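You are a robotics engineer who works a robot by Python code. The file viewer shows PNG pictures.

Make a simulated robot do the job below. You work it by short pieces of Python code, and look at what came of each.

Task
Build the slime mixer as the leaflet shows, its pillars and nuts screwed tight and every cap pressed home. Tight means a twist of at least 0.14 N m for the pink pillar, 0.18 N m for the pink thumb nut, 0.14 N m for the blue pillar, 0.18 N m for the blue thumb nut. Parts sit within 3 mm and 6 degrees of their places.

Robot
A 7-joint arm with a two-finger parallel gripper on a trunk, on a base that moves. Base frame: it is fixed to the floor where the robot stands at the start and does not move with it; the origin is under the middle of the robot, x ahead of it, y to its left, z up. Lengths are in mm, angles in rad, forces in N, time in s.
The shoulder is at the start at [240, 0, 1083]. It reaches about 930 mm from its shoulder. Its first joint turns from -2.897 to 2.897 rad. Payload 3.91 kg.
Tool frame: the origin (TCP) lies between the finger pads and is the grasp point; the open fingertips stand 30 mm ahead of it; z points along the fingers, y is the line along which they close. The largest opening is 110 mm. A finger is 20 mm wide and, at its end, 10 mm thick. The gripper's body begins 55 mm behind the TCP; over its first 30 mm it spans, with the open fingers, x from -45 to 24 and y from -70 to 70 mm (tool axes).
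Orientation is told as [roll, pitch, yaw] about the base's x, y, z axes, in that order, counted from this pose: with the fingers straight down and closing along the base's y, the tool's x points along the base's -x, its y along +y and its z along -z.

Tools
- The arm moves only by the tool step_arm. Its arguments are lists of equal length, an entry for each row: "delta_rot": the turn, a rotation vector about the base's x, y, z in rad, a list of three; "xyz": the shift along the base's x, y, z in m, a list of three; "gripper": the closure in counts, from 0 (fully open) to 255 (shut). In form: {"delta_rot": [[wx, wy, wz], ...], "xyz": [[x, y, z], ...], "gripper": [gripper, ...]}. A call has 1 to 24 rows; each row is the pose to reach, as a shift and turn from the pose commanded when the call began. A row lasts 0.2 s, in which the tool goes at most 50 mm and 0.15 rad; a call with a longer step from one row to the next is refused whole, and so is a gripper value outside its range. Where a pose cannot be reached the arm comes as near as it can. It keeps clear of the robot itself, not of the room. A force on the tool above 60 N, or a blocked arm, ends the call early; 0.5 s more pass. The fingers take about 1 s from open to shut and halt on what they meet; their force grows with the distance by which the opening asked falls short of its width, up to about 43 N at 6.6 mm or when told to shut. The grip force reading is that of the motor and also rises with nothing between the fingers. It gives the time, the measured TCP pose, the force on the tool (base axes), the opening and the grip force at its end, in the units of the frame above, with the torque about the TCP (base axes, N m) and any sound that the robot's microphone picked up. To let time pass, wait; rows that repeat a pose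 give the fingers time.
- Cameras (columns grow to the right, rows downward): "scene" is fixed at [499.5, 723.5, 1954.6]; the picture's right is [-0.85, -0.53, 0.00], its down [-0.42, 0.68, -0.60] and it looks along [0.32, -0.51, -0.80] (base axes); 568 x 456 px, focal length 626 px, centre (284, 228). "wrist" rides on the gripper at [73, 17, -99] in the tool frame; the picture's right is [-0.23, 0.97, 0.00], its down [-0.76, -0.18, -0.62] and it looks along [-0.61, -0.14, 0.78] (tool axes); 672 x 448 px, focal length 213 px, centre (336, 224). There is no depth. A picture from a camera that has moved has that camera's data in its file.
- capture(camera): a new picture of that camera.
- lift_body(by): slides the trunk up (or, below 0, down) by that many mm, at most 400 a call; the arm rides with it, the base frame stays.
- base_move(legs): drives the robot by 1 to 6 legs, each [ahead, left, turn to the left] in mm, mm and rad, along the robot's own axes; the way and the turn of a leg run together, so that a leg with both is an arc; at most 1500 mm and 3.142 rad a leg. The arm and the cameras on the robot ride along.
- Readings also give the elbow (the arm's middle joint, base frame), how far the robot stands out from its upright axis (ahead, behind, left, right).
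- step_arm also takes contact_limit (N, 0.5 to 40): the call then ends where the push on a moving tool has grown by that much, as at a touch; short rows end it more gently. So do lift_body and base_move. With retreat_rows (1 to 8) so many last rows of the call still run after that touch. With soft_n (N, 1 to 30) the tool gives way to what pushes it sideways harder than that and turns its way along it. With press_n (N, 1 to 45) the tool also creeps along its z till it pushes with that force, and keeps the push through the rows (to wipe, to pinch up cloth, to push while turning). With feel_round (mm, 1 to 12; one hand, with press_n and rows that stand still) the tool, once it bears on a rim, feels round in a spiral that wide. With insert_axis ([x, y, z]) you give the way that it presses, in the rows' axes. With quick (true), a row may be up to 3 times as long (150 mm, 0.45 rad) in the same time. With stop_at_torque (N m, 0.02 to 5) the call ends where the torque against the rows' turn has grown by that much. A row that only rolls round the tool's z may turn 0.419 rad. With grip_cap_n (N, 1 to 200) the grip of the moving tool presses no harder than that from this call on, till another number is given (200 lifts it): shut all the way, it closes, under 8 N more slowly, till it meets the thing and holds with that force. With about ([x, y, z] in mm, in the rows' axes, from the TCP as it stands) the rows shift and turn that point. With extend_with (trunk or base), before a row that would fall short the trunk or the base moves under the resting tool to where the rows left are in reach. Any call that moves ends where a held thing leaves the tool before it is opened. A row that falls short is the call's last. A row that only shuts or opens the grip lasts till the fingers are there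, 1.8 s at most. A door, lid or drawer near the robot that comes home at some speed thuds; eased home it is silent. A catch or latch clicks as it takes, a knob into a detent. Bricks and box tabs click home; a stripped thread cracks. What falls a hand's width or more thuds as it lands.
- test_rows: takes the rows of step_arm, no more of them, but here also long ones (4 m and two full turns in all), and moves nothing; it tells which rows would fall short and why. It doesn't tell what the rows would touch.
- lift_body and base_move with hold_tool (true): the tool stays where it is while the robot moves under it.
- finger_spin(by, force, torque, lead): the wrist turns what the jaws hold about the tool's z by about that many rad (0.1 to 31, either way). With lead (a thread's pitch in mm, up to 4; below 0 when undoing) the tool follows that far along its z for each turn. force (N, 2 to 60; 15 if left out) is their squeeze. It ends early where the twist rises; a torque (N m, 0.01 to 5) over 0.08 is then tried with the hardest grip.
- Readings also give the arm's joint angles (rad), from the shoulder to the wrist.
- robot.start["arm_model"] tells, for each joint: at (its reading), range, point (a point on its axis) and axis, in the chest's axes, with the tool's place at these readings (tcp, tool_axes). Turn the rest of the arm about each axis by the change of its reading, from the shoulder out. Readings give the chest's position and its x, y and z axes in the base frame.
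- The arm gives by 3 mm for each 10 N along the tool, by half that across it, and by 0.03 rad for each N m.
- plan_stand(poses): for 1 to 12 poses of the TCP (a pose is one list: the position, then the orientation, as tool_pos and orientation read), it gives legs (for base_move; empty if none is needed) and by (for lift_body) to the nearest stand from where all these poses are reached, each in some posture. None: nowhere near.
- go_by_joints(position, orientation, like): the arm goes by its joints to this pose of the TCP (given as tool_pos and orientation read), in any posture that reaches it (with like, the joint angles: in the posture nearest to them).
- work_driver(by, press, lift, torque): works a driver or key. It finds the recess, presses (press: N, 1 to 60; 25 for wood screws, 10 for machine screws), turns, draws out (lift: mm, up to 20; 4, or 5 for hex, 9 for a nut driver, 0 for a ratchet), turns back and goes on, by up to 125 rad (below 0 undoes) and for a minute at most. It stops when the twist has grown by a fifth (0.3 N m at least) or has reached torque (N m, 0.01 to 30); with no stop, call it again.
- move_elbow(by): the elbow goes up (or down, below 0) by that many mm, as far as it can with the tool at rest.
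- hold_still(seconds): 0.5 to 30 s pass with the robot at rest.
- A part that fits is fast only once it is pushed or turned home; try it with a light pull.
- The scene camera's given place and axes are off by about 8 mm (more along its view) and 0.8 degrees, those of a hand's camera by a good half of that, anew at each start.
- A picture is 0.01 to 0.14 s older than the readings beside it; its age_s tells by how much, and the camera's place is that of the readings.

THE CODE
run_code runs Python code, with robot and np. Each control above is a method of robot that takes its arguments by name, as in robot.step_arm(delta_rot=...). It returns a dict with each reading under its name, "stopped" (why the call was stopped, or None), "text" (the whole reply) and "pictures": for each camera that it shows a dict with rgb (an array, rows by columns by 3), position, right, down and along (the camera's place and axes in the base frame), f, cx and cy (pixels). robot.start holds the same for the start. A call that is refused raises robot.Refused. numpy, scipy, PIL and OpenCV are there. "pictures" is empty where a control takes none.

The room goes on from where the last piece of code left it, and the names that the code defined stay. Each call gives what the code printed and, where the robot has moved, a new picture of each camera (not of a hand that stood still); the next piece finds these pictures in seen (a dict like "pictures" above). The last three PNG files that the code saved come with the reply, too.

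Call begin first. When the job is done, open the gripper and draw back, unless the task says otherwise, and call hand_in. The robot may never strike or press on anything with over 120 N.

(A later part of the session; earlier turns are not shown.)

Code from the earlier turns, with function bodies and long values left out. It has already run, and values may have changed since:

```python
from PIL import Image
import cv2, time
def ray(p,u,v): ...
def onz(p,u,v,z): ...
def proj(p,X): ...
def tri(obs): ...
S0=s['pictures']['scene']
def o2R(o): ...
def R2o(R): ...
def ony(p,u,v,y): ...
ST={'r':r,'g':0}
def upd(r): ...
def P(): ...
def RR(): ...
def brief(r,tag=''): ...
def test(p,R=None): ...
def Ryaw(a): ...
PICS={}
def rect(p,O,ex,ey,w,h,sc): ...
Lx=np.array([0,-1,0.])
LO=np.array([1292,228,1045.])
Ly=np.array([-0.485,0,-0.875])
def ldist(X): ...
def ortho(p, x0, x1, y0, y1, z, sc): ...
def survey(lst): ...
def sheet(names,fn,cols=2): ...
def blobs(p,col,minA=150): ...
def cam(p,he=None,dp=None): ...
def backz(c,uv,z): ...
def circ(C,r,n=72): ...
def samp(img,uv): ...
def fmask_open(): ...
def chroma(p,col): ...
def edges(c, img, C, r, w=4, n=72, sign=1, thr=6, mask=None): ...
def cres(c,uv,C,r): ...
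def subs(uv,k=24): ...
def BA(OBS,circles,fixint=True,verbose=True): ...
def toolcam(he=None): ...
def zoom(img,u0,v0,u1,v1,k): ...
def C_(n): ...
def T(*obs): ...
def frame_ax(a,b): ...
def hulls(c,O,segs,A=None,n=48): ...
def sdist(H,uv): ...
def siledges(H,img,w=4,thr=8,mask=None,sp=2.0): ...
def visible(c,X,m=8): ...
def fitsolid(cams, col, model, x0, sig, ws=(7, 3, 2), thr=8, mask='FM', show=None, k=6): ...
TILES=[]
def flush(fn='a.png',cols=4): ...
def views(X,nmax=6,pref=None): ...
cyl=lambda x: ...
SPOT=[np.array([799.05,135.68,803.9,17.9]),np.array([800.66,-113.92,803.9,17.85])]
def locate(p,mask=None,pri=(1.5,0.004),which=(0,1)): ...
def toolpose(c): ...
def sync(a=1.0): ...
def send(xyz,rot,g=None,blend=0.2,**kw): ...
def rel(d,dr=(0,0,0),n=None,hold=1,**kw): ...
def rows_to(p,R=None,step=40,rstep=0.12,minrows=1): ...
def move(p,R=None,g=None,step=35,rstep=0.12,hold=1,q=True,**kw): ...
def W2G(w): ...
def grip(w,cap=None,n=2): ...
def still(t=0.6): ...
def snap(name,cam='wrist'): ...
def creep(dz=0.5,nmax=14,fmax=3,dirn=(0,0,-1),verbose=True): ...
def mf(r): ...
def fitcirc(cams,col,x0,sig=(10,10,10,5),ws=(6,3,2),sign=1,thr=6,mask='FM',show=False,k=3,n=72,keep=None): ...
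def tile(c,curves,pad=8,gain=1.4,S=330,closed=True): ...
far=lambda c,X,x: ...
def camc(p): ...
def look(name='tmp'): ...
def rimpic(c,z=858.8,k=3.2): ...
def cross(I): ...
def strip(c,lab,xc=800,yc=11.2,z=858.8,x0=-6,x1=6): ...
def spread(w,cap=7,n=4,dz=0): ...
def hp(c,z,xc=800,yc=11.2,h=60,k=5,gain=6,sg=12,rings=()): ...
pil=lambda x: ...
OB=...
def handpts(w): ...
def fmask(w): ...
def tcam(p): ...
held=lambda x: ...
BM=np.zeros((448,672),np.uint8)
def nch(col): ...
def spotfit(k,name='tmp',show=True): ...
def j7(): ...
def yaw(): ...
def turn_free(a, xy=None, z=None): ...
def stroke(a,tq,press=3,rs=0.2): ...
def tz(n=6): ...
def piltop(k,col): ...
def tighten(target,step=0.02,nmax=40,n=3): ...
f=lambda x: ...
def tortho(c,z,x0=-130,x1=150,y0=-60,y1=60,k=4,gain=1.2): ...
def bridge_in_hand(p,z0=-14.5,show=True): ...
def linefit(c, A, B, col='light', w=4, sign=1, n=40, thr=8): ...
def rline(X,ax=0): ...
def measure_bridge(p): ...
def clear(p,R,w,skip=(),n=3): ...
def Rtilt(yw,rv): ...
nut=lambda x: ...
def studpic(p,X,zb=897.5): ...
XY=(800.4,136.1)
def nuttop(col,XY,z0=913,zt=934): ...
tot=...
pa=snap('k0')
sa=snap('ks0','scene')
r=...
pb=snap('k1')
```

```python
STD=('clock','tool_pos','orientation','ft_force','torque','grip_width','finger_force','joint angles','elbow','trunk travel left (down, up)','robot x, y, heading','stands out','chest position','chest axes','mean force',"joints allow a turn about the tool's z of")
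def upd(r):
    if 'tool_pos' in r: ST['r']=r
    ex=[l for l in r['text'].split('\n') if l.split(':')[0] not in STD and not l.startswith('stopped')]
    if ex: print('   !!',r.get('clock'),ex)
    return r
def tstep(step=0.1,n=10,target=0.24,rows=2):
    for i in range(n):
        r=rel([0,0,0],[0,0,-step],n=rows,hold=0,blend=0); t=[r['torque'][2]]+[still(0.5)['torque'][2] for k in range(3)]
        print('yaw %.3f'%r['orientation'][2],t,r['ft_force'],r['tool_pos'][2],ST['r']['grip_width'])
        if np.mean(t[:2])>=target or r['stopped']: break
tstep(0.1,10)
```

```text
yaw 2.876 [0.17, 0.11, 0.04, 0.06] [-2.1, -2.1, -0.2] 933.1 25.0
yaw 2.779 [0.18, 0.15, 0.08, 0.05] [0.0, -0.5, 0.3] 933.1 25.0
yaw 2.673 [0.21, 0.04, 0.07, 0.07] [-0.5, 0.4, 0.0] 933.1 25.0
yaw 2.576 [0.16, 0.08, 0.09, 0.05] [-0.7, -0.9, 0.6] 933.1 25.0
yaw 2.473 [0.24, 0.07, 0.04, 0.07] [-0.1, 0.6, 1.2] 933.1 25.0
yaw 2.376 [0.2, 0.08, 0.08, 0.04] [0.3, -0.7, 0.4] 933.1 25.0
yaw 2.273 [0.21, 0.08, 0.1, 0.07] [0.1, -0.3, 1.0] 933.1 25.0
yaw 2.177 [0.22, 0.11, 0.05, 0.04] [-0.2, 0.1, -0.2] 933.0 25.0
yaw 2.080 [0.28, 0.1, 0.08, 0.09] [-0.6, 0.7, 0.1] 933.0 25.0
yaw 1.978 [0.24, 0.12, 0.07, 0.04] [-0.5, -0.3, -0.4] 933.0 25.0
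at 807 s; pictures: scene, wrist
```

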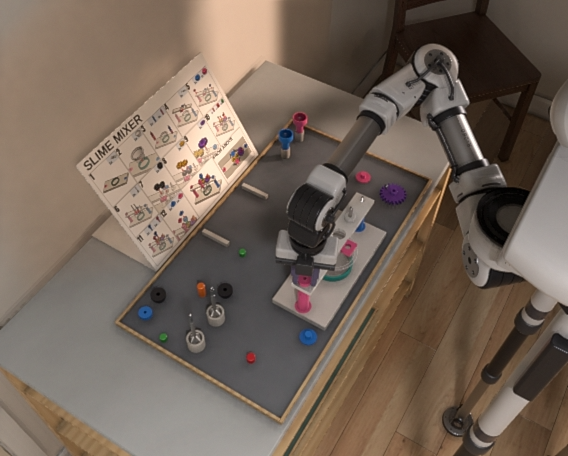

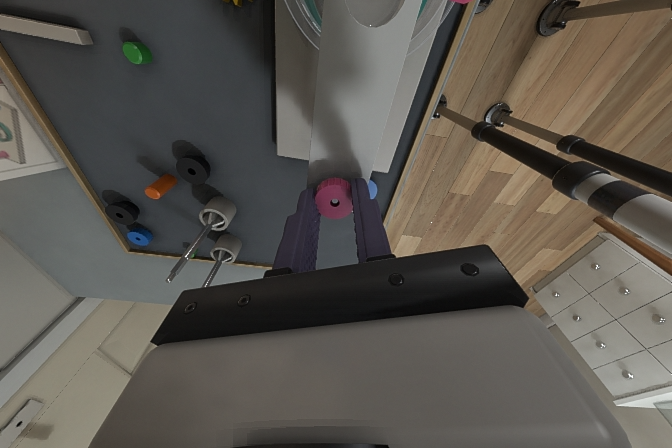

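```python
def knurl(p,z=-19,XY=(0,0),r_=14.1):
    c=tcam(p); a=np.radians(np.arange(110,235,0.25)); zz=np.arange(z,z-11,-0.1)
    A,Z=np.meshgrid(a,zz); X=np.stack([XY[0]+r_*np.cos(A),XY[1]+r_*np.sin(A),Z],-1); uv=proj(c,X).astype(np.float32)
    g=cv2.remap(p['rgb'],uv[...,0]-.5,uv[...,1]-.5,cv2.INTER_CUBIC).astype(float)[...,0]
    g=np.clip((g-cv2.GaussianBlur(g,(0,0),25))*5+128,0,255).astype(np.uint8)
    return cv2.resize(np.dstack([g]*3),None,fx=2,fy=1)
ims=[knurl(snap('k2'),-21)]
for i in range(5):
    r=rel([0,0,0],[0,0,-0.024],n=24,hold=0,blend=0); print(r['orientation'][2],r['torque'],r['clock'])
    ims.append(knurl(snap('k3'),-21))
Image.fromarray(np.vstack(ims)).save('a.png')
```

```text
1.951 [0.03, -0.28, 0.05] 812.2
1.927 [0.06, -0.25, 0.12] 817.1
1.902 [-0.03, 0.0, 0.19] 822.1
1.877 [-0.03, -0.02, 0.19] 827.1
1.856 [0.03, -0.02, 0.12] 831.9
at 832 s; pictures: scene, wrist, a.png
```

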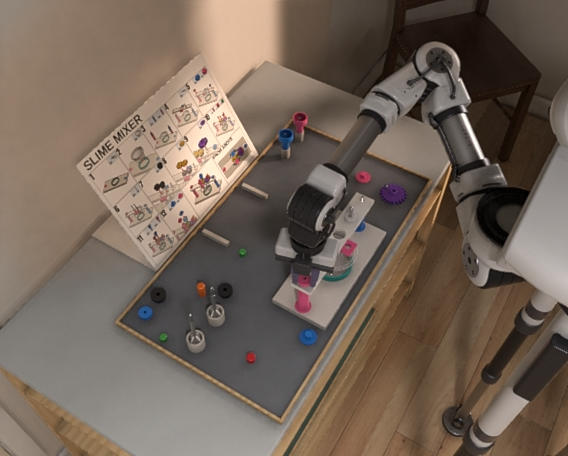

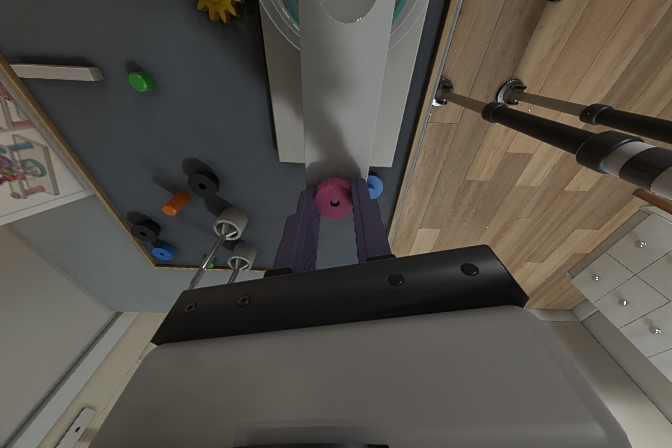

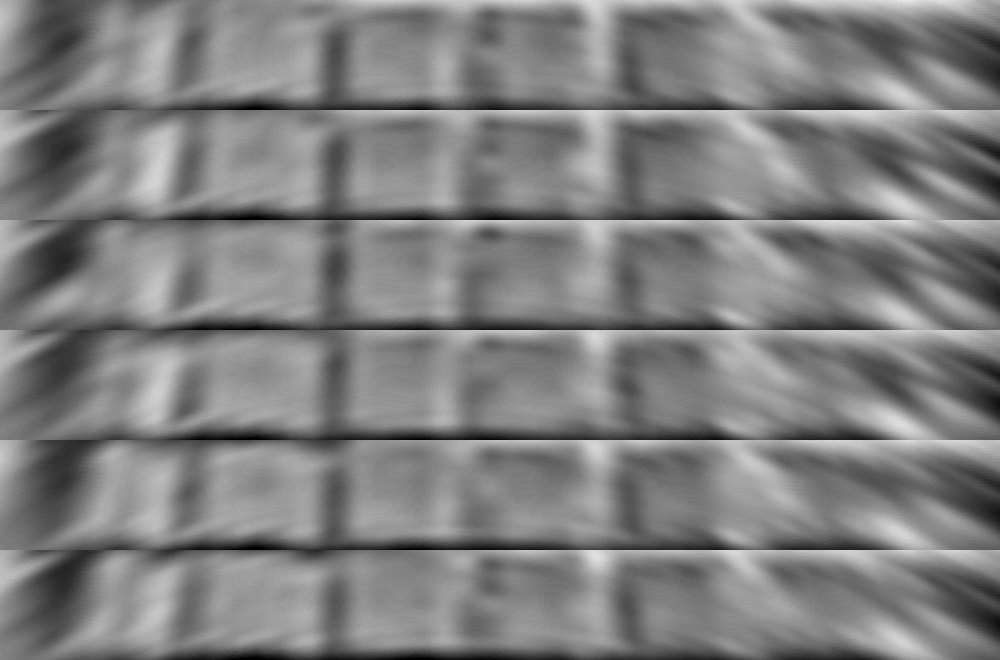

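```python
def slow(step=0.1,n=10,target=0.22,peak=0.42,rows=6,k=4):
    for i in range(n):
        r=rel([0,0,0],[0,0,-step],n=rows,hold=0,blend=0); pk=r['torque'][2]; still(1.2)
        t=np.mean([still(0.5)['torque'][2] for j in range(k)])
        print('j7 %.2f peak %.2f rest %.3f'%(j7(),pk,t),mf(ST['r']),r['tool_pos'][2])
        if t>=target or pk>peak or r['stopped']: break
    return t,pk
grip(42,n=2); turn_free(j7()+2.3,xy=XY,z=932.5); r=grip(0,cap=35,n=3); brief(r)
slow(0.1,12,target=0.12,peak=0.36)
```

```text
t 838.3 p [800.8, 135.1, 932.8] o [-0.002, 0.002, 0.68] F [0.2, 0.4, -0.8] T [0.02, -0.01, 0.02] w 26.6 ff 33.8 stop None
    mean force: [0.12, 0.14, 0.25] | joints allow a turn about the tool's z of: [5.236, -0.698]
j7 -2.12 peak 0.25 rest 0.062 [ 0.61 -0.19  0.01] 932.8
j7 -2.02 peak 0.13 rest 0.077 [-2.32  2.42 -0.31] 932.8
j7 -1.92 peak -0.03 rest -0.040 [-1.68 -1.62  0.22] 932.9
j7 -1.82 peak 0.21 rest 0.088 [0.09 1.1  0.18] 932.6
j7 -1.72 peak 0.31 rest 0.070 [ 0.15  0.26 -0.21] 932.6
j7 -1.62 peak 0.28 rest 0.085 [ 1.6  -3.21  0.07] 932.5
j7 -1.52 peak 0.29 rest 0.070 [0.13 0.34 0.07] 932.5
j7 -1.43 peak 0.36 rest 0.092 [ 0.31 -0.32 -0.17] 932.5
j7 -1.33 peak 0.29 rest 0.083 [-0.1   0.01  0.02] 932.5
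j7 -1.23 peak 0.36 rest 0.092 [-0.45  0.5  -0.22] 932.5
j7 -1.13 peak 0.37 rest 0.090 [2.45 1.46 0.18] 932.5
at 890 s; pictures: scene, wrist
```

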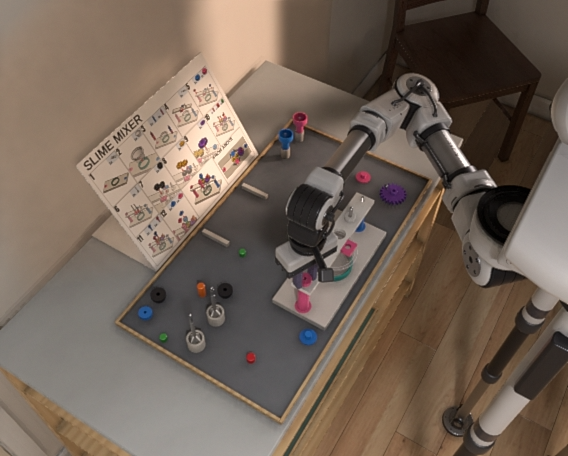

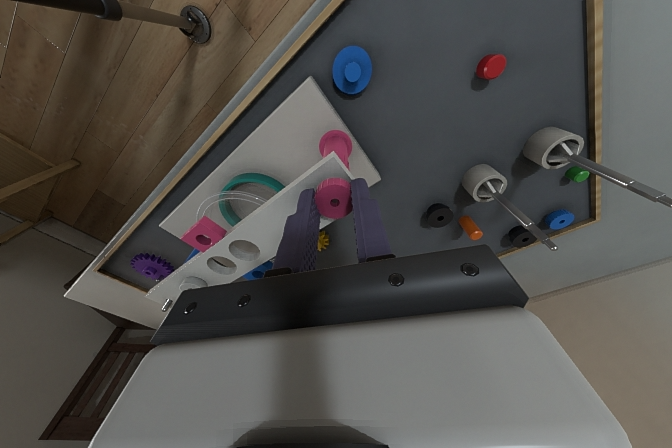

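```python
grip(44,cap=200,n=2); rel([0,0,60]); turn_free(-yaw())
OB['pinkpil']=(800.2,136,15,912)
Rn_=Ryaw(0.0); tgt=np.array([1074.2,323.5,821.2])
print(clear(tgt,Rn_,44),test([1074,323,990],Rn_))
move([950,200,1000],Rn_); move([1074.2,323.5,990],Rn_); print(test(tgt,Rn_)); move([1074.2,323.5,870],Rn_,step=20,q=False)
c=look('n7'); x,e,ne=fitcirc([c],lambda c:-chroma(c,'blue'),[1074.2,323.5,802.3,3],sig=(3,3,.02,.2),show=True,thr=15,ws=(5,3,2)); print(x,e,ne)
print(fitsolid([c],'blue',nut,[*x[:2],802.3],[3,3,.05],mask=BM,show=True)); flush(cols=2)
```

```text
[(16.4, 'wh2'), (56.4, 'wh1'), (71.2, 'wh2cup')] every row is in reach
every row is in reach
 t 898.1 p [1075.1, 324.1, 871.0] o [-0.001, -0.002, -0.001] F [-0.9, -0.3, -0.2] T [-0.02, -0.01, 0.0] w 44.0 ff 0.0 stop None
    joints allow a turn about the tool's z of: [5.061, -0.873]
[1074.15  322.9   802.3     3.07] 0.04 [72]
(array([1074.42,  322.7 ,  802.3 ]), np.float64(0.12100269581998191), [54])
at 898 s; pictures: scene, wrist, a.png
```

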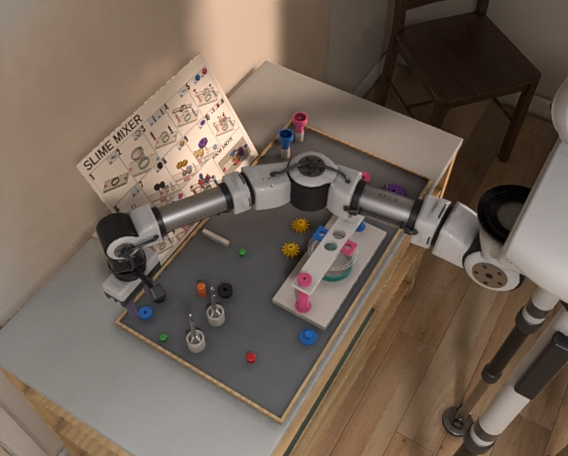

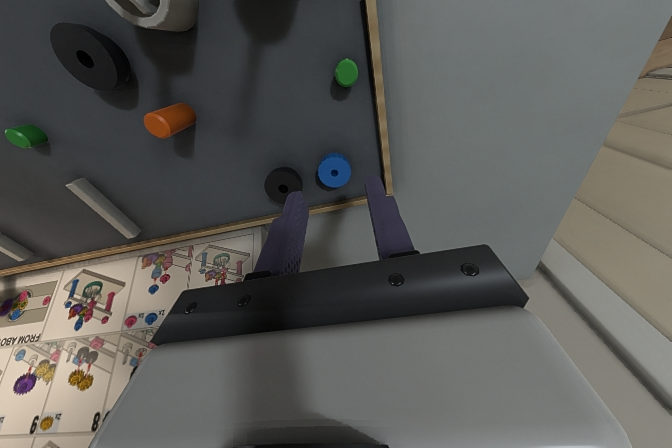

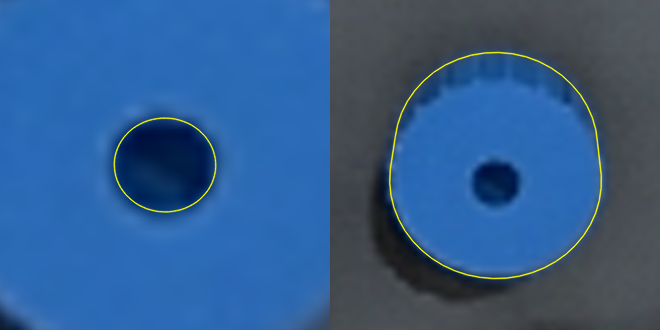

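```python
print(onz(c,284,186,803))
Rn_=Ryaw(-np.pi/2); print(clear(tgt,Rn_,42),test([1074,323,900],Rn_))
move([1074.2,322.9,900]); move([1074.2,322.9,900],Rn_); grip(42,n=1); move([1074.2,322.9,840],Rn_,step=15)
c=look('n8'); x,e,ne=fitcirc([c],lambda c:-chroma(c,'blue'),[1074.2,323,802.3,3],sig=(3,3,.02,.2),show=True,thr=15,ws=(5,3,2)); print(x,e,ne)
move([x[0],x[1],821.2],Rn_,step=6,contact_limit=5,hold=2,q=False)
c=look('n9'); x,e,ne=fitcirc([c],lambda c:-chroma(c,'blue'),x,sig=(3,3,.02,.2),show=True,thr=15,ws=(4,2)); print(x,e,ne,ST['cp'])
move([x[0],x[1],821.2],hold=2)
r=grip(0,cap=20,n=2); brief(r)
rel([0,0,5]); rel([0,0,170])
c=tcam(snap('n10')); h,e,ne=fitcirc([c],lambda c:-chroma(c,'blue'),[0,0,-18.9,3],sig=(3,3,.02,.2),show=True,thr=10,ws=(4,2),mask=BM); print(h)
flush(cols=3)
```

```text
[1075.54  275.61  803.  ]
[(51.4, 'wh2'), (55.4, 'wh1'), (62.8, 'wh2cup')] every row is in reach
[1072.77  323.43  802.3     2.91] 0.11 [66]
 t 905.2 p [1072.3, 323.0, 822.0] o [0.003, 0.002, -1.566] F [0.5, -0.2, 0.3] T [0.02, -0.02, -0.01] w 41.7 ff 0.1 stop None
    mean force: [0.03, 0.54, -0.15] | joints allow a turn about the tool's z of: [3.491, -2.443]
[1074.35  324.55  802.3     3.  ] 0.08 [57] [1072.68  323.34  821.36]
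 t 907.6 p [1074.0, 323.8, 820.4] o [0.0, -0.003, -1.565] F [0.4, 0.7, -0.1] T [0.03, -0.02, 0.02] w 26.8 ff 17.1 stop None
    mean force: [0.03, -0.33, 0.01] | joints allow a turn about the tool's z of: [3.491, -2.443]
[  1.22  -0.24 -18.9    3.09]
at 910 s; pictures: scene, wrist, a.png
```

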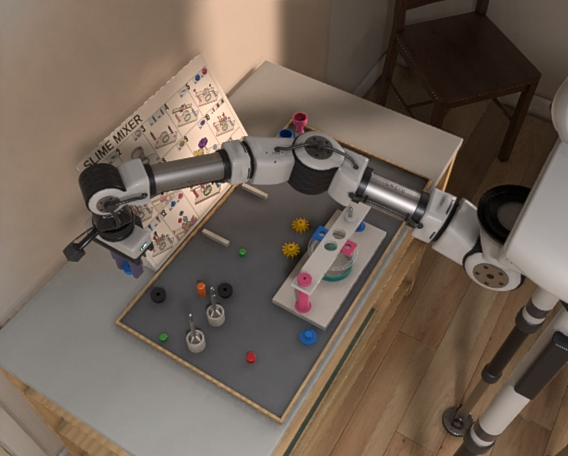

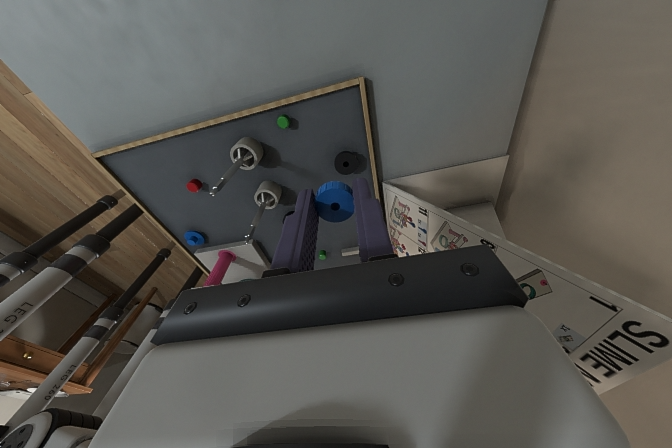

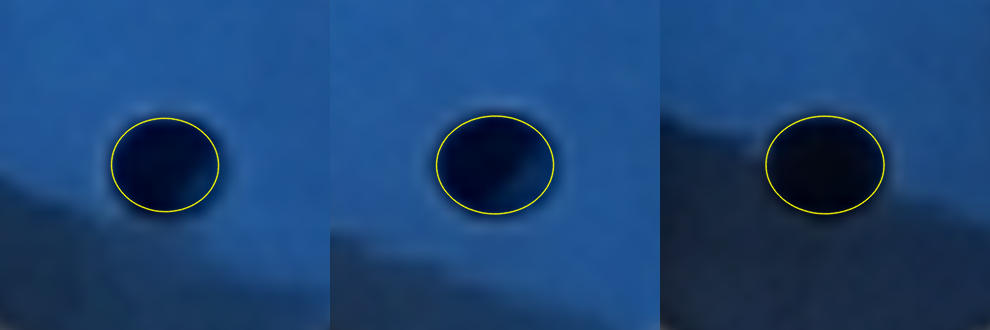

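```python
move([900,0,1000],Ryaw(-0.6)); move([799.7,-113.8,995],Ryaw(0)); move([799.7,-113.8,962],Ryaw(0),step=12,hold=2)
p=snap('n11'); studpic(p,(800.6,-114)); c=camc(p)
print(fitcirc([c],'blue',SPOT[1],sig=(3,3,1,0.1),ws=(4,2),thr=25,mask=BM,show=True))
print(rline(linefit(c,[778.6,-126,897.5],[778.3,-60,897.5],w=3),1),ST['cp'])
flush(cols=2)
```

```text
(array([ 800.13, -114.34,  803.94,   17.86]), 0.05, [40])
[777.3382, -0.0] [ 799.7  -113.48  961.74]
at 915 s; pictures: scene, wrist, a.png
```

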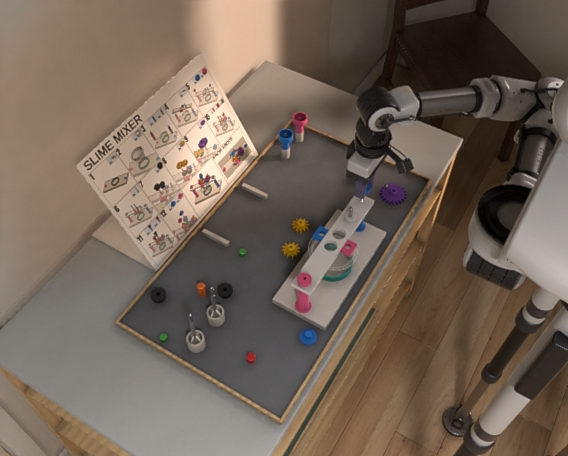

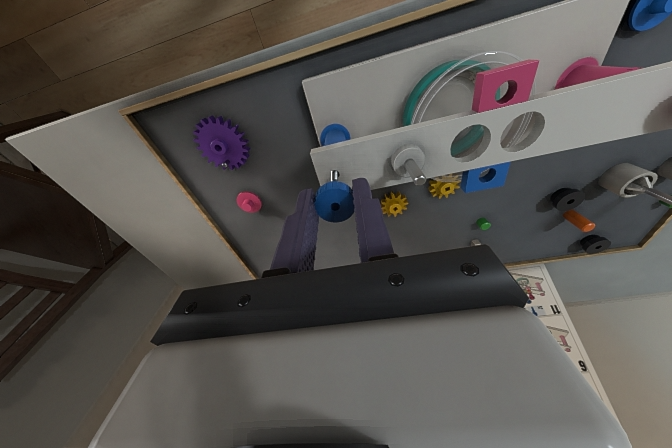

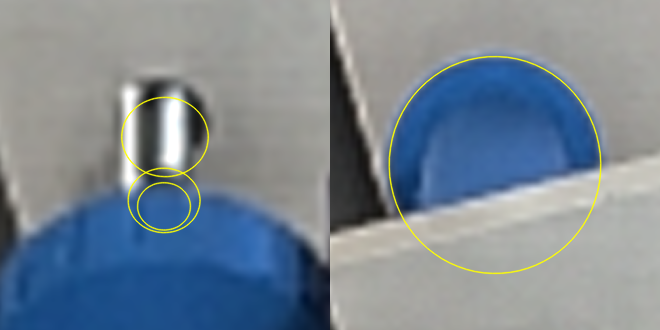

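```python
move([799.3,-114.1,944],step=5)
o=creep(1.0,14,2.5)
```

```text
cp [ 799.24 -114.16  943.04] rd [800.1, -114.8, 943.6] F [-0.16 -0.11 -0.11] T [0.04, 0.03, 0.01]
  cp [ 799.24 -114.16  942.04] rd [800.1, -114.8, 943.6] F [ 0.02  0.2  -0.14] T [-0.02, 0.01, 0.02]
  cp [ 799.24 -114.16  941.04] rd [801.6, -116.3, 941.5] F [-0.29  0.03  0.17] T [0.02, 0.05, 0.0]
  cp [ 799.24 -114.16  940.04] rd [800.7, -114.8, 941.0] F [-0.45 -0.47 -0.33] T [0.02, 0.02, -0.01]
  cp [ 799.24 -114.16  939.04] rd [800.4, -114.8, 941.2] F [ 0.09 -0.09 -0.28] T [-0.01, -0.02, -0.02]
  cp [ 799.24 -114.16  938.04] rd [800.2, -113.9, 937.9] F [-0.28  0.61  0.12] T [0.02, 0.02, -0.01]
  cp [ 799.24 -114.16  937.04] rd [799.4, -115.0, 937.6] F [-0.32  0.31 -0.36] T [-0.01, 0.02, -0.01]
  cp [ 799.24 -114.16  936.04] rd [799.4, -115.0, 937.6] F [-0.14  0.61  0.1 ] T [0.01, 0.02, 0.02]
  cp [ 799.24 -114.16  935.04] rd [799.9, -113.3, 935.1] F [-0.12  1.31 -0.11] T [0.04, 0.0, 0.03]
  cp [ 799.24 -114.16  934.04] rd [799.2, -114.7, 934.1] F [-0.2   1.15 -0.56] T [0.06, 0.03, -0.01]
  cp [ 799.24 -114.16  933.04] rd [799.3, -114.8, 934.1] F [-1.47  2.52 -0.06] T [0.08, 0.04, 0.0]
at 926 s; pictures: scene, wrist
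```

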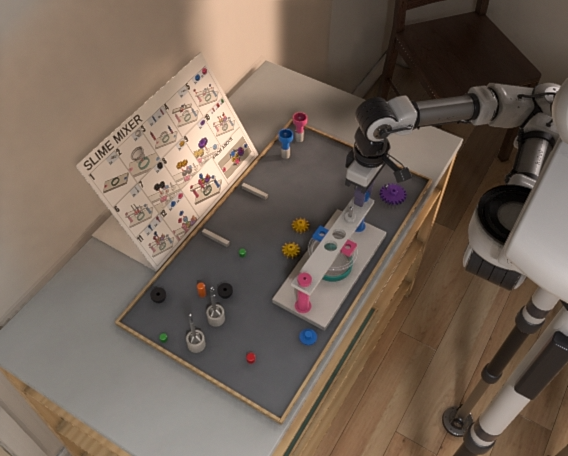

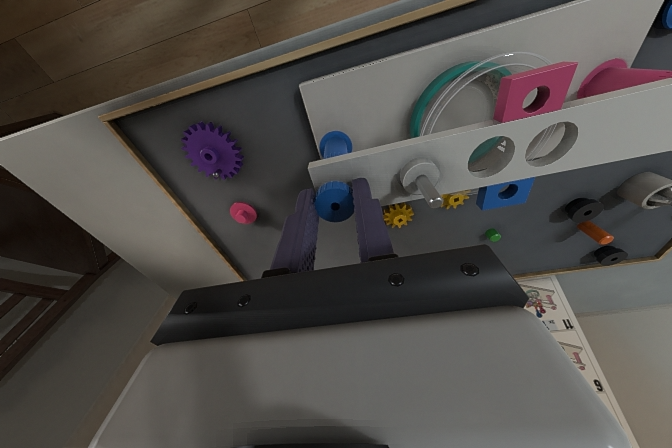

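```python
rel([-0.2,0.4,0],blend=0)
r,d=stroke(1.5,0.1,press=3); brief(r); tot=1.5
r=rel([0,0,2],hold=3,blend=0); brief(r); F=mf(r); rel([0,0,-1],blend=0)
XY=(800.4,-114.0)
if F[2]<-1.5:
  for i in range(9):
    grip(42,n=2); turn_free(j7()+2.4,xy=XY,z=934 if tot<12 else 933)
    r=grip(0,cap=25,n=3); F0=mf(r); z0=P()[2]
    r,d=stroke(3.1,0.12,press=2); tot+=d*1.02; print(i,'F0',F0,'z0',z0,'tot %.2f'%tot,r['tool_pos'],r['ft_force'],r['torque'],r['stopped'])
    if r['stopped']: break
```

```text
t 929.0 p [800.1, -113.2, 932.1] o [-0.001, 0.004, -1.501] F [0.7, 3.6, 2.1] T [0.11, -0.16, 0.03] w 27.2 ff 21.1 stop None
    joints allow a turn about the tool's z of: [1.745, -2.094]
 t 929.8 p [800.0, -113.2, 932.1] o [0.001, 0.001, -1.502] F [1.7, 1.5, -0.9] T [0.06, -0.13, 0.01] w 27.2 ff 21.0 stop None
    mean force: [1.94, 1.78, -0.26] | joints allow a turn about the tool's z of: [1.571, -2.094]
at 931 s; pictures: scene, wrist
```

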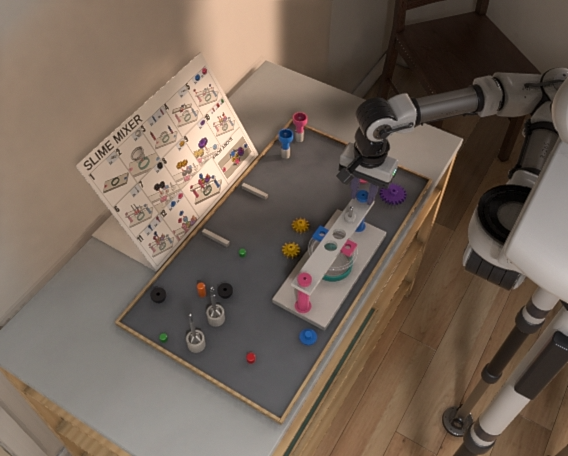

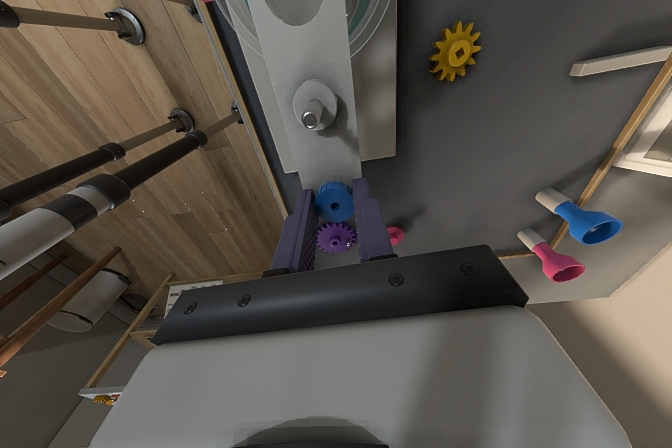

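```python
r=rel([0,0,2.5],hold=3,blend=0); brief(r); F=mf(r); rel([0,0,-1.5],blend=0)
if F[2]<-1.5:
  for i in range(9):
    grip(42,n=2); turn_free(j7()+2.4,xy=XY,z=934 if tot<12 else 933)
    r=grip(0,cap=25,n=3); F0=mf(r); z0=P()[2]
    r,d=stroke(3.1,0.12,press=2); tot+=d*1.02; print(i,'F0',F0,'z0',z0,'tot %.2f'%tot,r['tool_pos'],r['ft_force'],r['torque'],r['stopped'])
    if r['stopped']: break
```

```text
t 931.4 p [799.9, -113.2, 932.2] o [-0.002, 0.003, -1.501] F [3.3, 2.0, -5.7] T [0.06, -0.12, 0.04] w 27.2 ff 20.9 stop None
    mean force: [3.06, 2.16, -5.59] | joints allow a turn about the tool's z of: [1.571, -2.094]
0 F0 [-0.16  1.79 -0.25] z0 932.7 tot 4.58 [800.6, -114.2, 931.7] [0.3, 3.7, 2.8] [-0.04, 0.02, 0.06] None
1 F0 [-0.01  0.46 -0.02] z0 934.0 tot 7.66 [800.2, -112.8, 933.6] [-0.3, -0.1, 2.4] [-0.02, -0.02, 0.02] None
2 F0 [-0.67  1.05  0.23] z0 933.9 tot 10.76 [800.3, -113.2, 933.4] [-1.7, 2.5, 2.6] [-0.06, -0.05, 0.06] None
3 F0 [-0.55  1.63 -0.18] z0 933.5 tot 13.84 [800.4, -115.0, 931.5] [0.3, 3.6, 2.2] [0.01, 0.06, 0.02] None
4 F0 [-0.09  0.35  0.14] z0 933.4 tot 16.93 [800.6, -113.8, 933.5] [-3.7, 0.0, 3.5] [0.1, 0.15, -0.01] None
5 F0 [-0.58  1.27 -0.05] z0 932.3 tot 20.02 [799.0, -113.6, 931.0] [-1.2, 2.3, 2.0] [0.0, 0.01, 0.03] None
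6 F0 [-0.31  1.62  0.1 ] z0 931.8 tot 23.12 [798.2, -113.7, 932.7] [-6.7, 0.7, 4.3] [0.07, 0.27, 0.03] None
7 F0 [-0.84  1.24 -0.1 ] z0 930.7 tot 24.99 [799.1, -117.2, 930.4] [-1.0, 0.0, 0.7] [-0.03, -0.02, -0.11] stopped in row 11: the torque grew by the amount asked; the commanded pose is now the measured one
at 1005 s; pictures: scene, wrist
```

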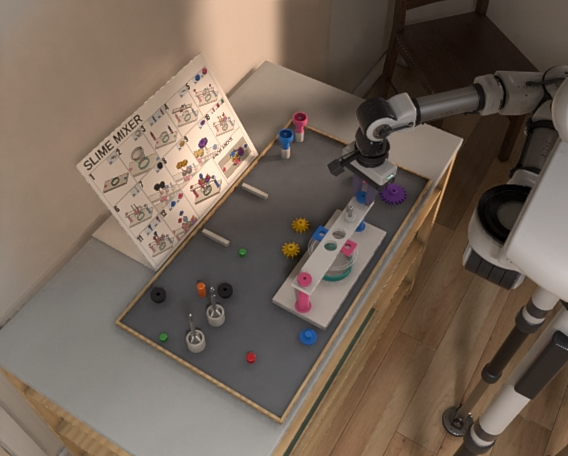

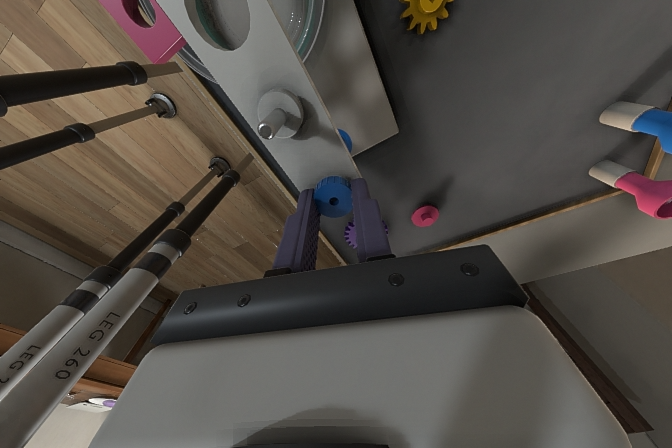

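```python
grip(42,n=2); turn_free(j7()+2.3,xy=XY,z=932.5)
c=look(); print(fitcirc([c],lambda c:-chroma(c,'blue'),[*XY,911.5,3],sig=(3,3,.02,.2),thr=10,ws=(4,2),mask=BM),ST['cp'],P())
r=grip(0,cap=35,n=3); brief(r)
slow(0.1,14,target=0.22,peak=0.29,k=3)
```

```text
(array([ 800.59, -114.85,  911.5 ,    3.08]), 0.08, [58]) [ 800.5 -114.   932.4] [ 800.9 -114.   932. ]
 t 1009.8 p [800.9, -114.0, 932.2] o [0.0, 0.003, -0.038] F [-1.1, -1.1, 1.0] T [0.01, 0.02, -0.06] w 26.3 ff 33.8 stop None
    mean force: [0.16, -1.11, 0.17] | joints allow a turn about the tool's z of: [3.316, -0.698]
j7 -2.16 peak 0.03 rest 0.027 [ 0.49 -0.77  0.17] 932.3
j7 -2.06 peak -0.05 rest -0.047 [ 0.89 -2.41  0.37] 932.3
j7 -1.96 peak 0.11 rest 0.013 [-0.03 -0.26  0.18] 932.3
j7 -1.86 peak 0.13 rest 0.017 [-0.33  0.41  0.22] 932.4
j7 -1.76 peak 0.12 rest 0.030 [-1.26 -3.76 -0.04] 932.4
j7 -1.67 peak 0.12 rest 0.073 [ 1.56 -2.63 -0.12] 932.4
j7 -1.57 peak 0.12 rest 0.047 [-2.32 -2.27 -0.42] 932.4
j7 -1.47 peak 0.11 rest 0.043 [-2.91 -1.82 -0.1 ] 932.4
j7 -1.37 peak 0.07 rest 0.047 [-1.09  0.13 -3.25] 932.4
j7 -1.28 peak 0.23 rest 0.057 [-2.93 -1.38 -0.24] 932.4
j7 -1.18 peak 0.17 rest 0.070 [-1.54 -4.37  0.01] 931.1
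j7 -1.08 peak 0.22 rest 0.093 [-0.9   0.02 -3.57] 931.1
j7 -0.98 peak 0.22 rest 0.063 [ 0.79 -2.38 -3.  ] 931.1
j7 -0.89 peak 0.21 rest 0.067 [-1.21  0.03 -3.66] 931.1
at 1068 s; pictures: scene, wrist
```

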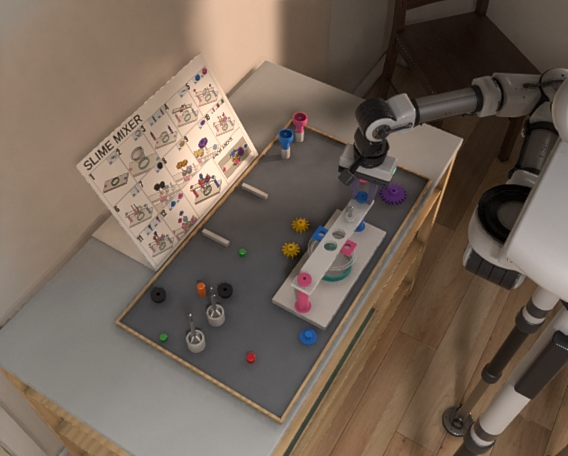

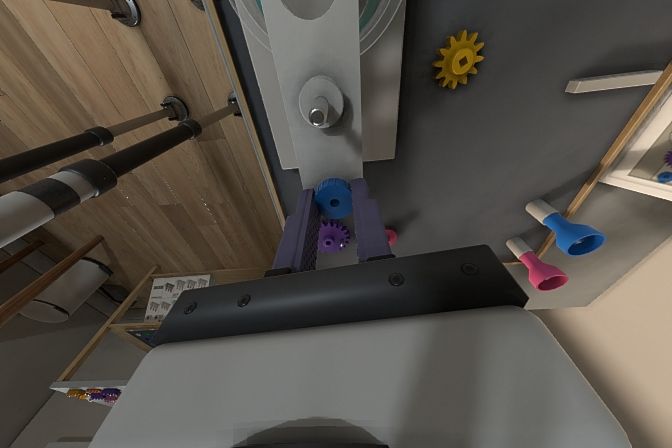

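```python
grip(42,n=2); turn_free(j7()+2.2,xy=(800.5,-114.4),z=932.5); r=grip(0,cap=35,n=3)
slow(0.1,10,target=0.22,peak=0.31,k=2)
grip(44,cap=200,n=2); rel([0,0,70]); turn_free(-yaw())
OB['bluepil']=(800.5,-114.3,15,912)
```

```text
j7 -2.08 peak 0.21 rest 0.070 [0.31 3.95 0.08] 932.2
j7 -1.98 peak 0.26 rest 0.070 [-1.75  2.27 -0.01] 932.2
j7 -1.88 peak 0.25 rest 0.105 [-1.91  2.66 -0.05] 932.2
j7 -1.78 peak 0.28 rest 0.085 [-1.41  2.93 -0.06] 932.2
j7 -1.68 peak 0.27 rest 0.080 [-2.72 -0.35  0.03] 932.2
j7 -1.59 peak 0.30 rest 0.095 [-0.45  0.38  2.6 ] 933.1
j7 -1.49 peak 0.27 rest 0.095 [-1.83  3.25  0.01] 933.1
j7 -1.39 peak 0.31 rest 0.105 [-1.83  2.71  0.16] 933.1
j7 -1.29 peak 0.36 rest 0.075 [0.38 0.08 0.29] 933.1
at 1109 s; pictures: scene, wrist
```

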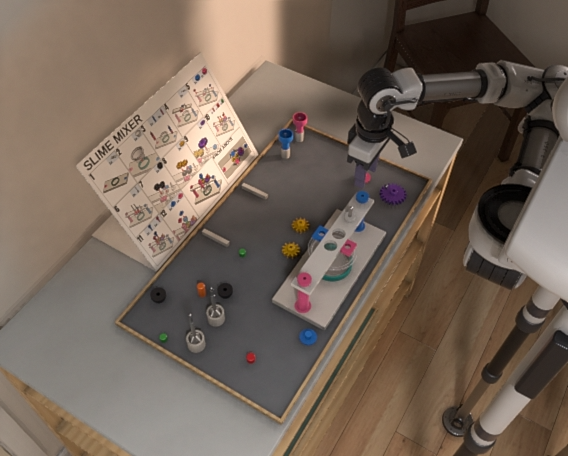

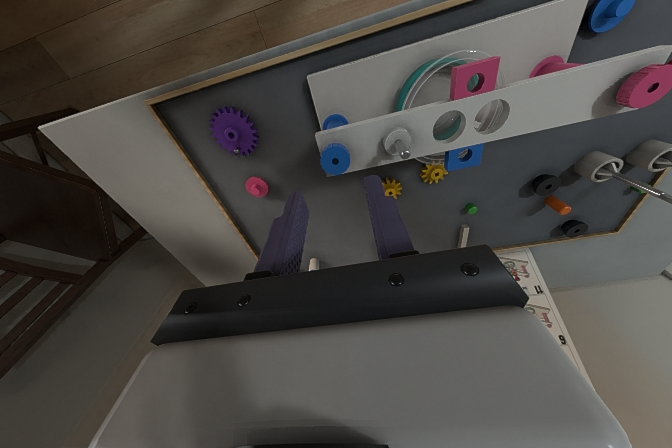

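```python
grip(110.2); move([950,-100,1000],Ryaw(0))
Rl=o2R([0,-0.62,0]); pt=np.array([1130,-125,905])
print(ldist(pt),clear(pt,Rl,110),test(pt,Rl))
X=handpts(110)@Rl.T+pt; print(X[:,2].min(), X[X[:,0]<1100][:,2].min())
```

```text
73.85000000000001 [(42.5, 'leaflet'), (57.8, 'fb'), (103.1, 'fp')] every row is in reach
874.7732946947509 906.1964088738991
at 1112 s; pictures: scene, wrist
```

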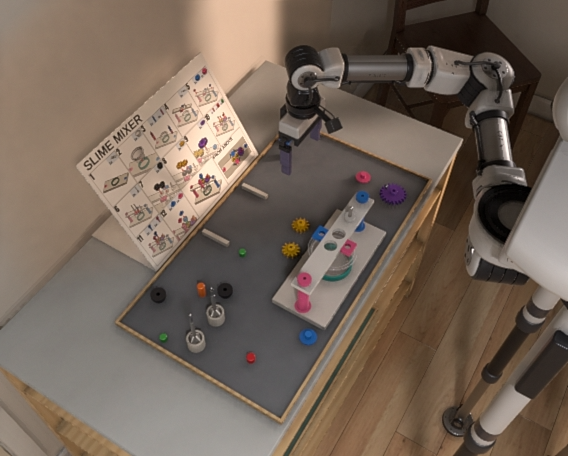

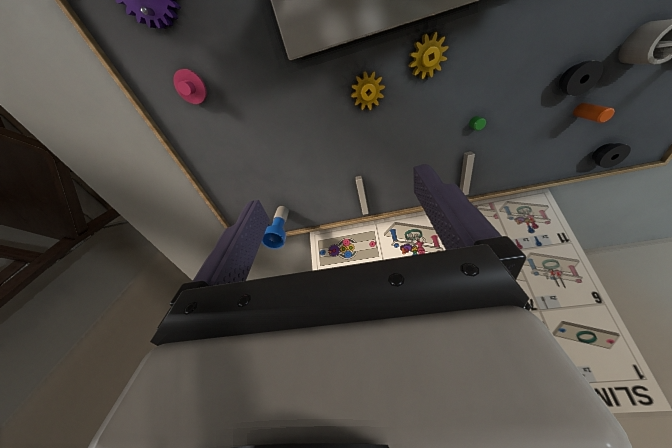

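```python
move([1080,-120,960],Rl); move(pt,Rl,step=20); pa=snap('L5')
move([1130,-20,905],Rl); pb=snap('L6')
move([1050,0,1000],Ryaw(0))
Image.fromarray(np.vstack([rect(camc(pa),LO+215*Ly+290*Lx,Lx,Ly,130,80,10),rect(camc(pb),LO+205*Ly+170*Lx,Lx,Ly,130,90,10)])).save('a.png')
```

```text
at 1118 s; pictures: scene, wrist, a.png
```

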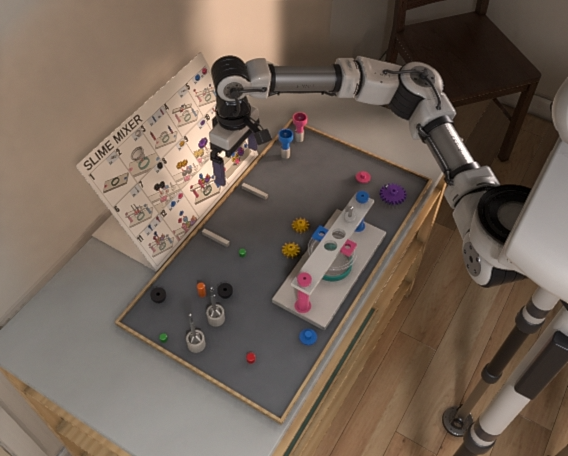

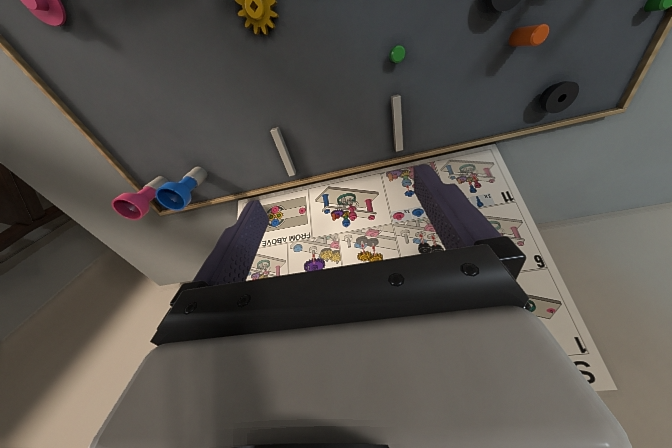

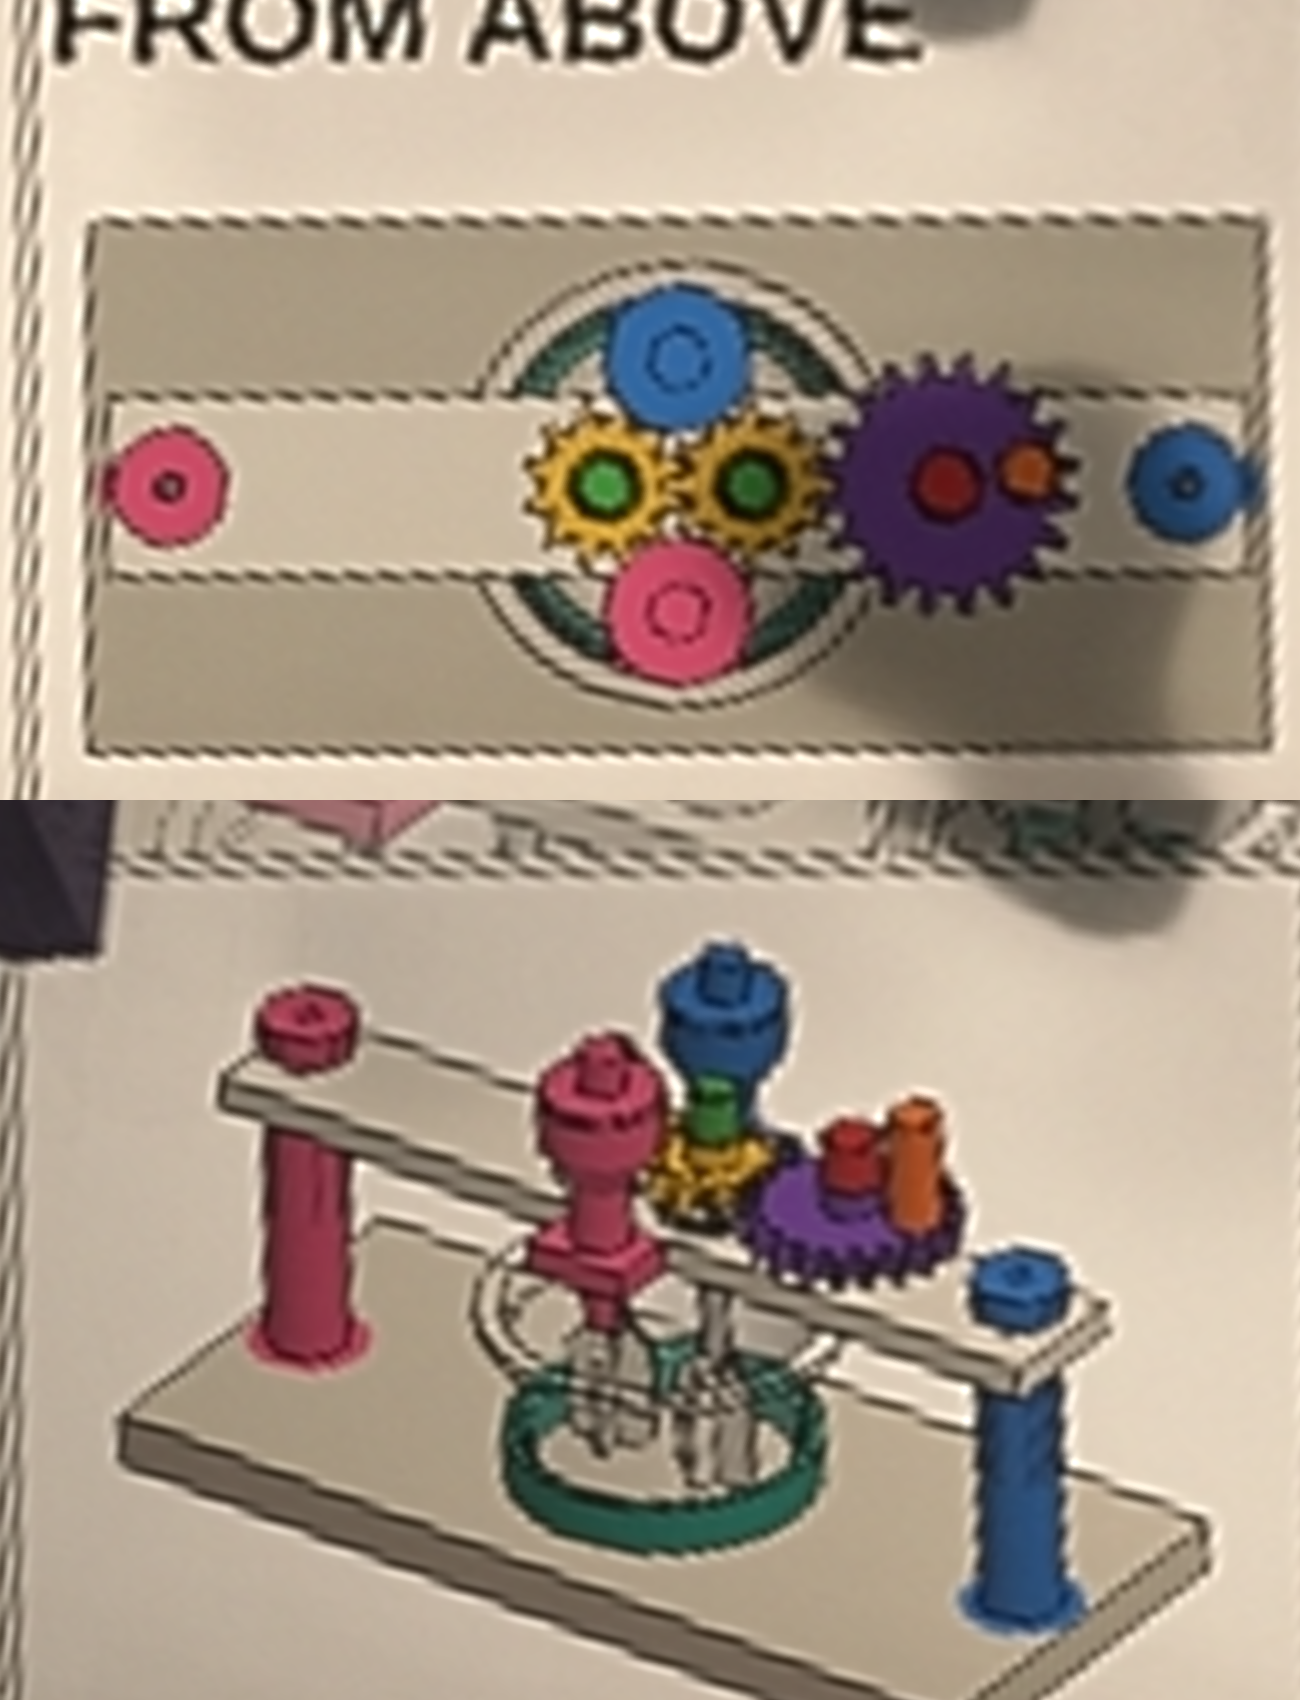

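```python
move([1020,232,965],Ryaw(0)); c1=look('w0')
move([1020,303,965],Ryaw(0)); c2=look('w1')
move([942,252,960],Ryaw(0)); c3=look('w2')
move([942,170,955],Ryaw(0)); c4=look('w3')
TILES.clear()
for c,(x,y) in ((c1,(942,252.3)),(c2,(943.8,323))):
    TILES.append(np.clip(ortho(c,x-25,x+25,y-25,y+25,818,12)*1.4,0,255).astype(np.uint8))
for c,(x,y) in ((c1,(942,252.3)),(c2,(943.8,323))):
    TILES.append(np.clip(ortho(c,x-12.5,x+12.5,y-12.5,y+12.5,903,24)*1.4,0,255).astype(np.uint8))
flush(cols=2)
def side(c,xy,z0,z1,hw=20,k=8,gain=1.3,ticks=10):
    d=np.array([*xy])-c['position'][:2]; d/=np.linalg.norm(d); ex=np.array([d[1],-d[0],0])
    I=np.clip(rect(c,np.array([*xy,z1])-hw*ex,ex,[0,0,-1],2*hw,z1-z0,k)*gain,0,255).astype(np.uint8).copy()
    for z in range(int(np.ceil(z0/ticks))*ticks,int(z1),ticks):
        v=int((z1-z)*k); cv2.line(I,(0,v),(14,v),(255,255,0),1); cv2.putText(I,str(z),(16,v+4),0,0.4,(255,255,0),1)
    cv2.line(I,(int(hw*k),0),(int(hw*k),12),(255,255,0),1)
    return I
Image.fromarray(np.hstack([side(C_('p1'),(942,252.3),780,920),side(camc(PICS['n3']),(942,252.3),780,920),side(camc(PICS['p2']),(943.8,323),780,920),side(c4,(943.8,323),780,920)])).save('b.png')
```

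```text
at 1124 s; pictures: scene, wrist, a.png, b.png
```

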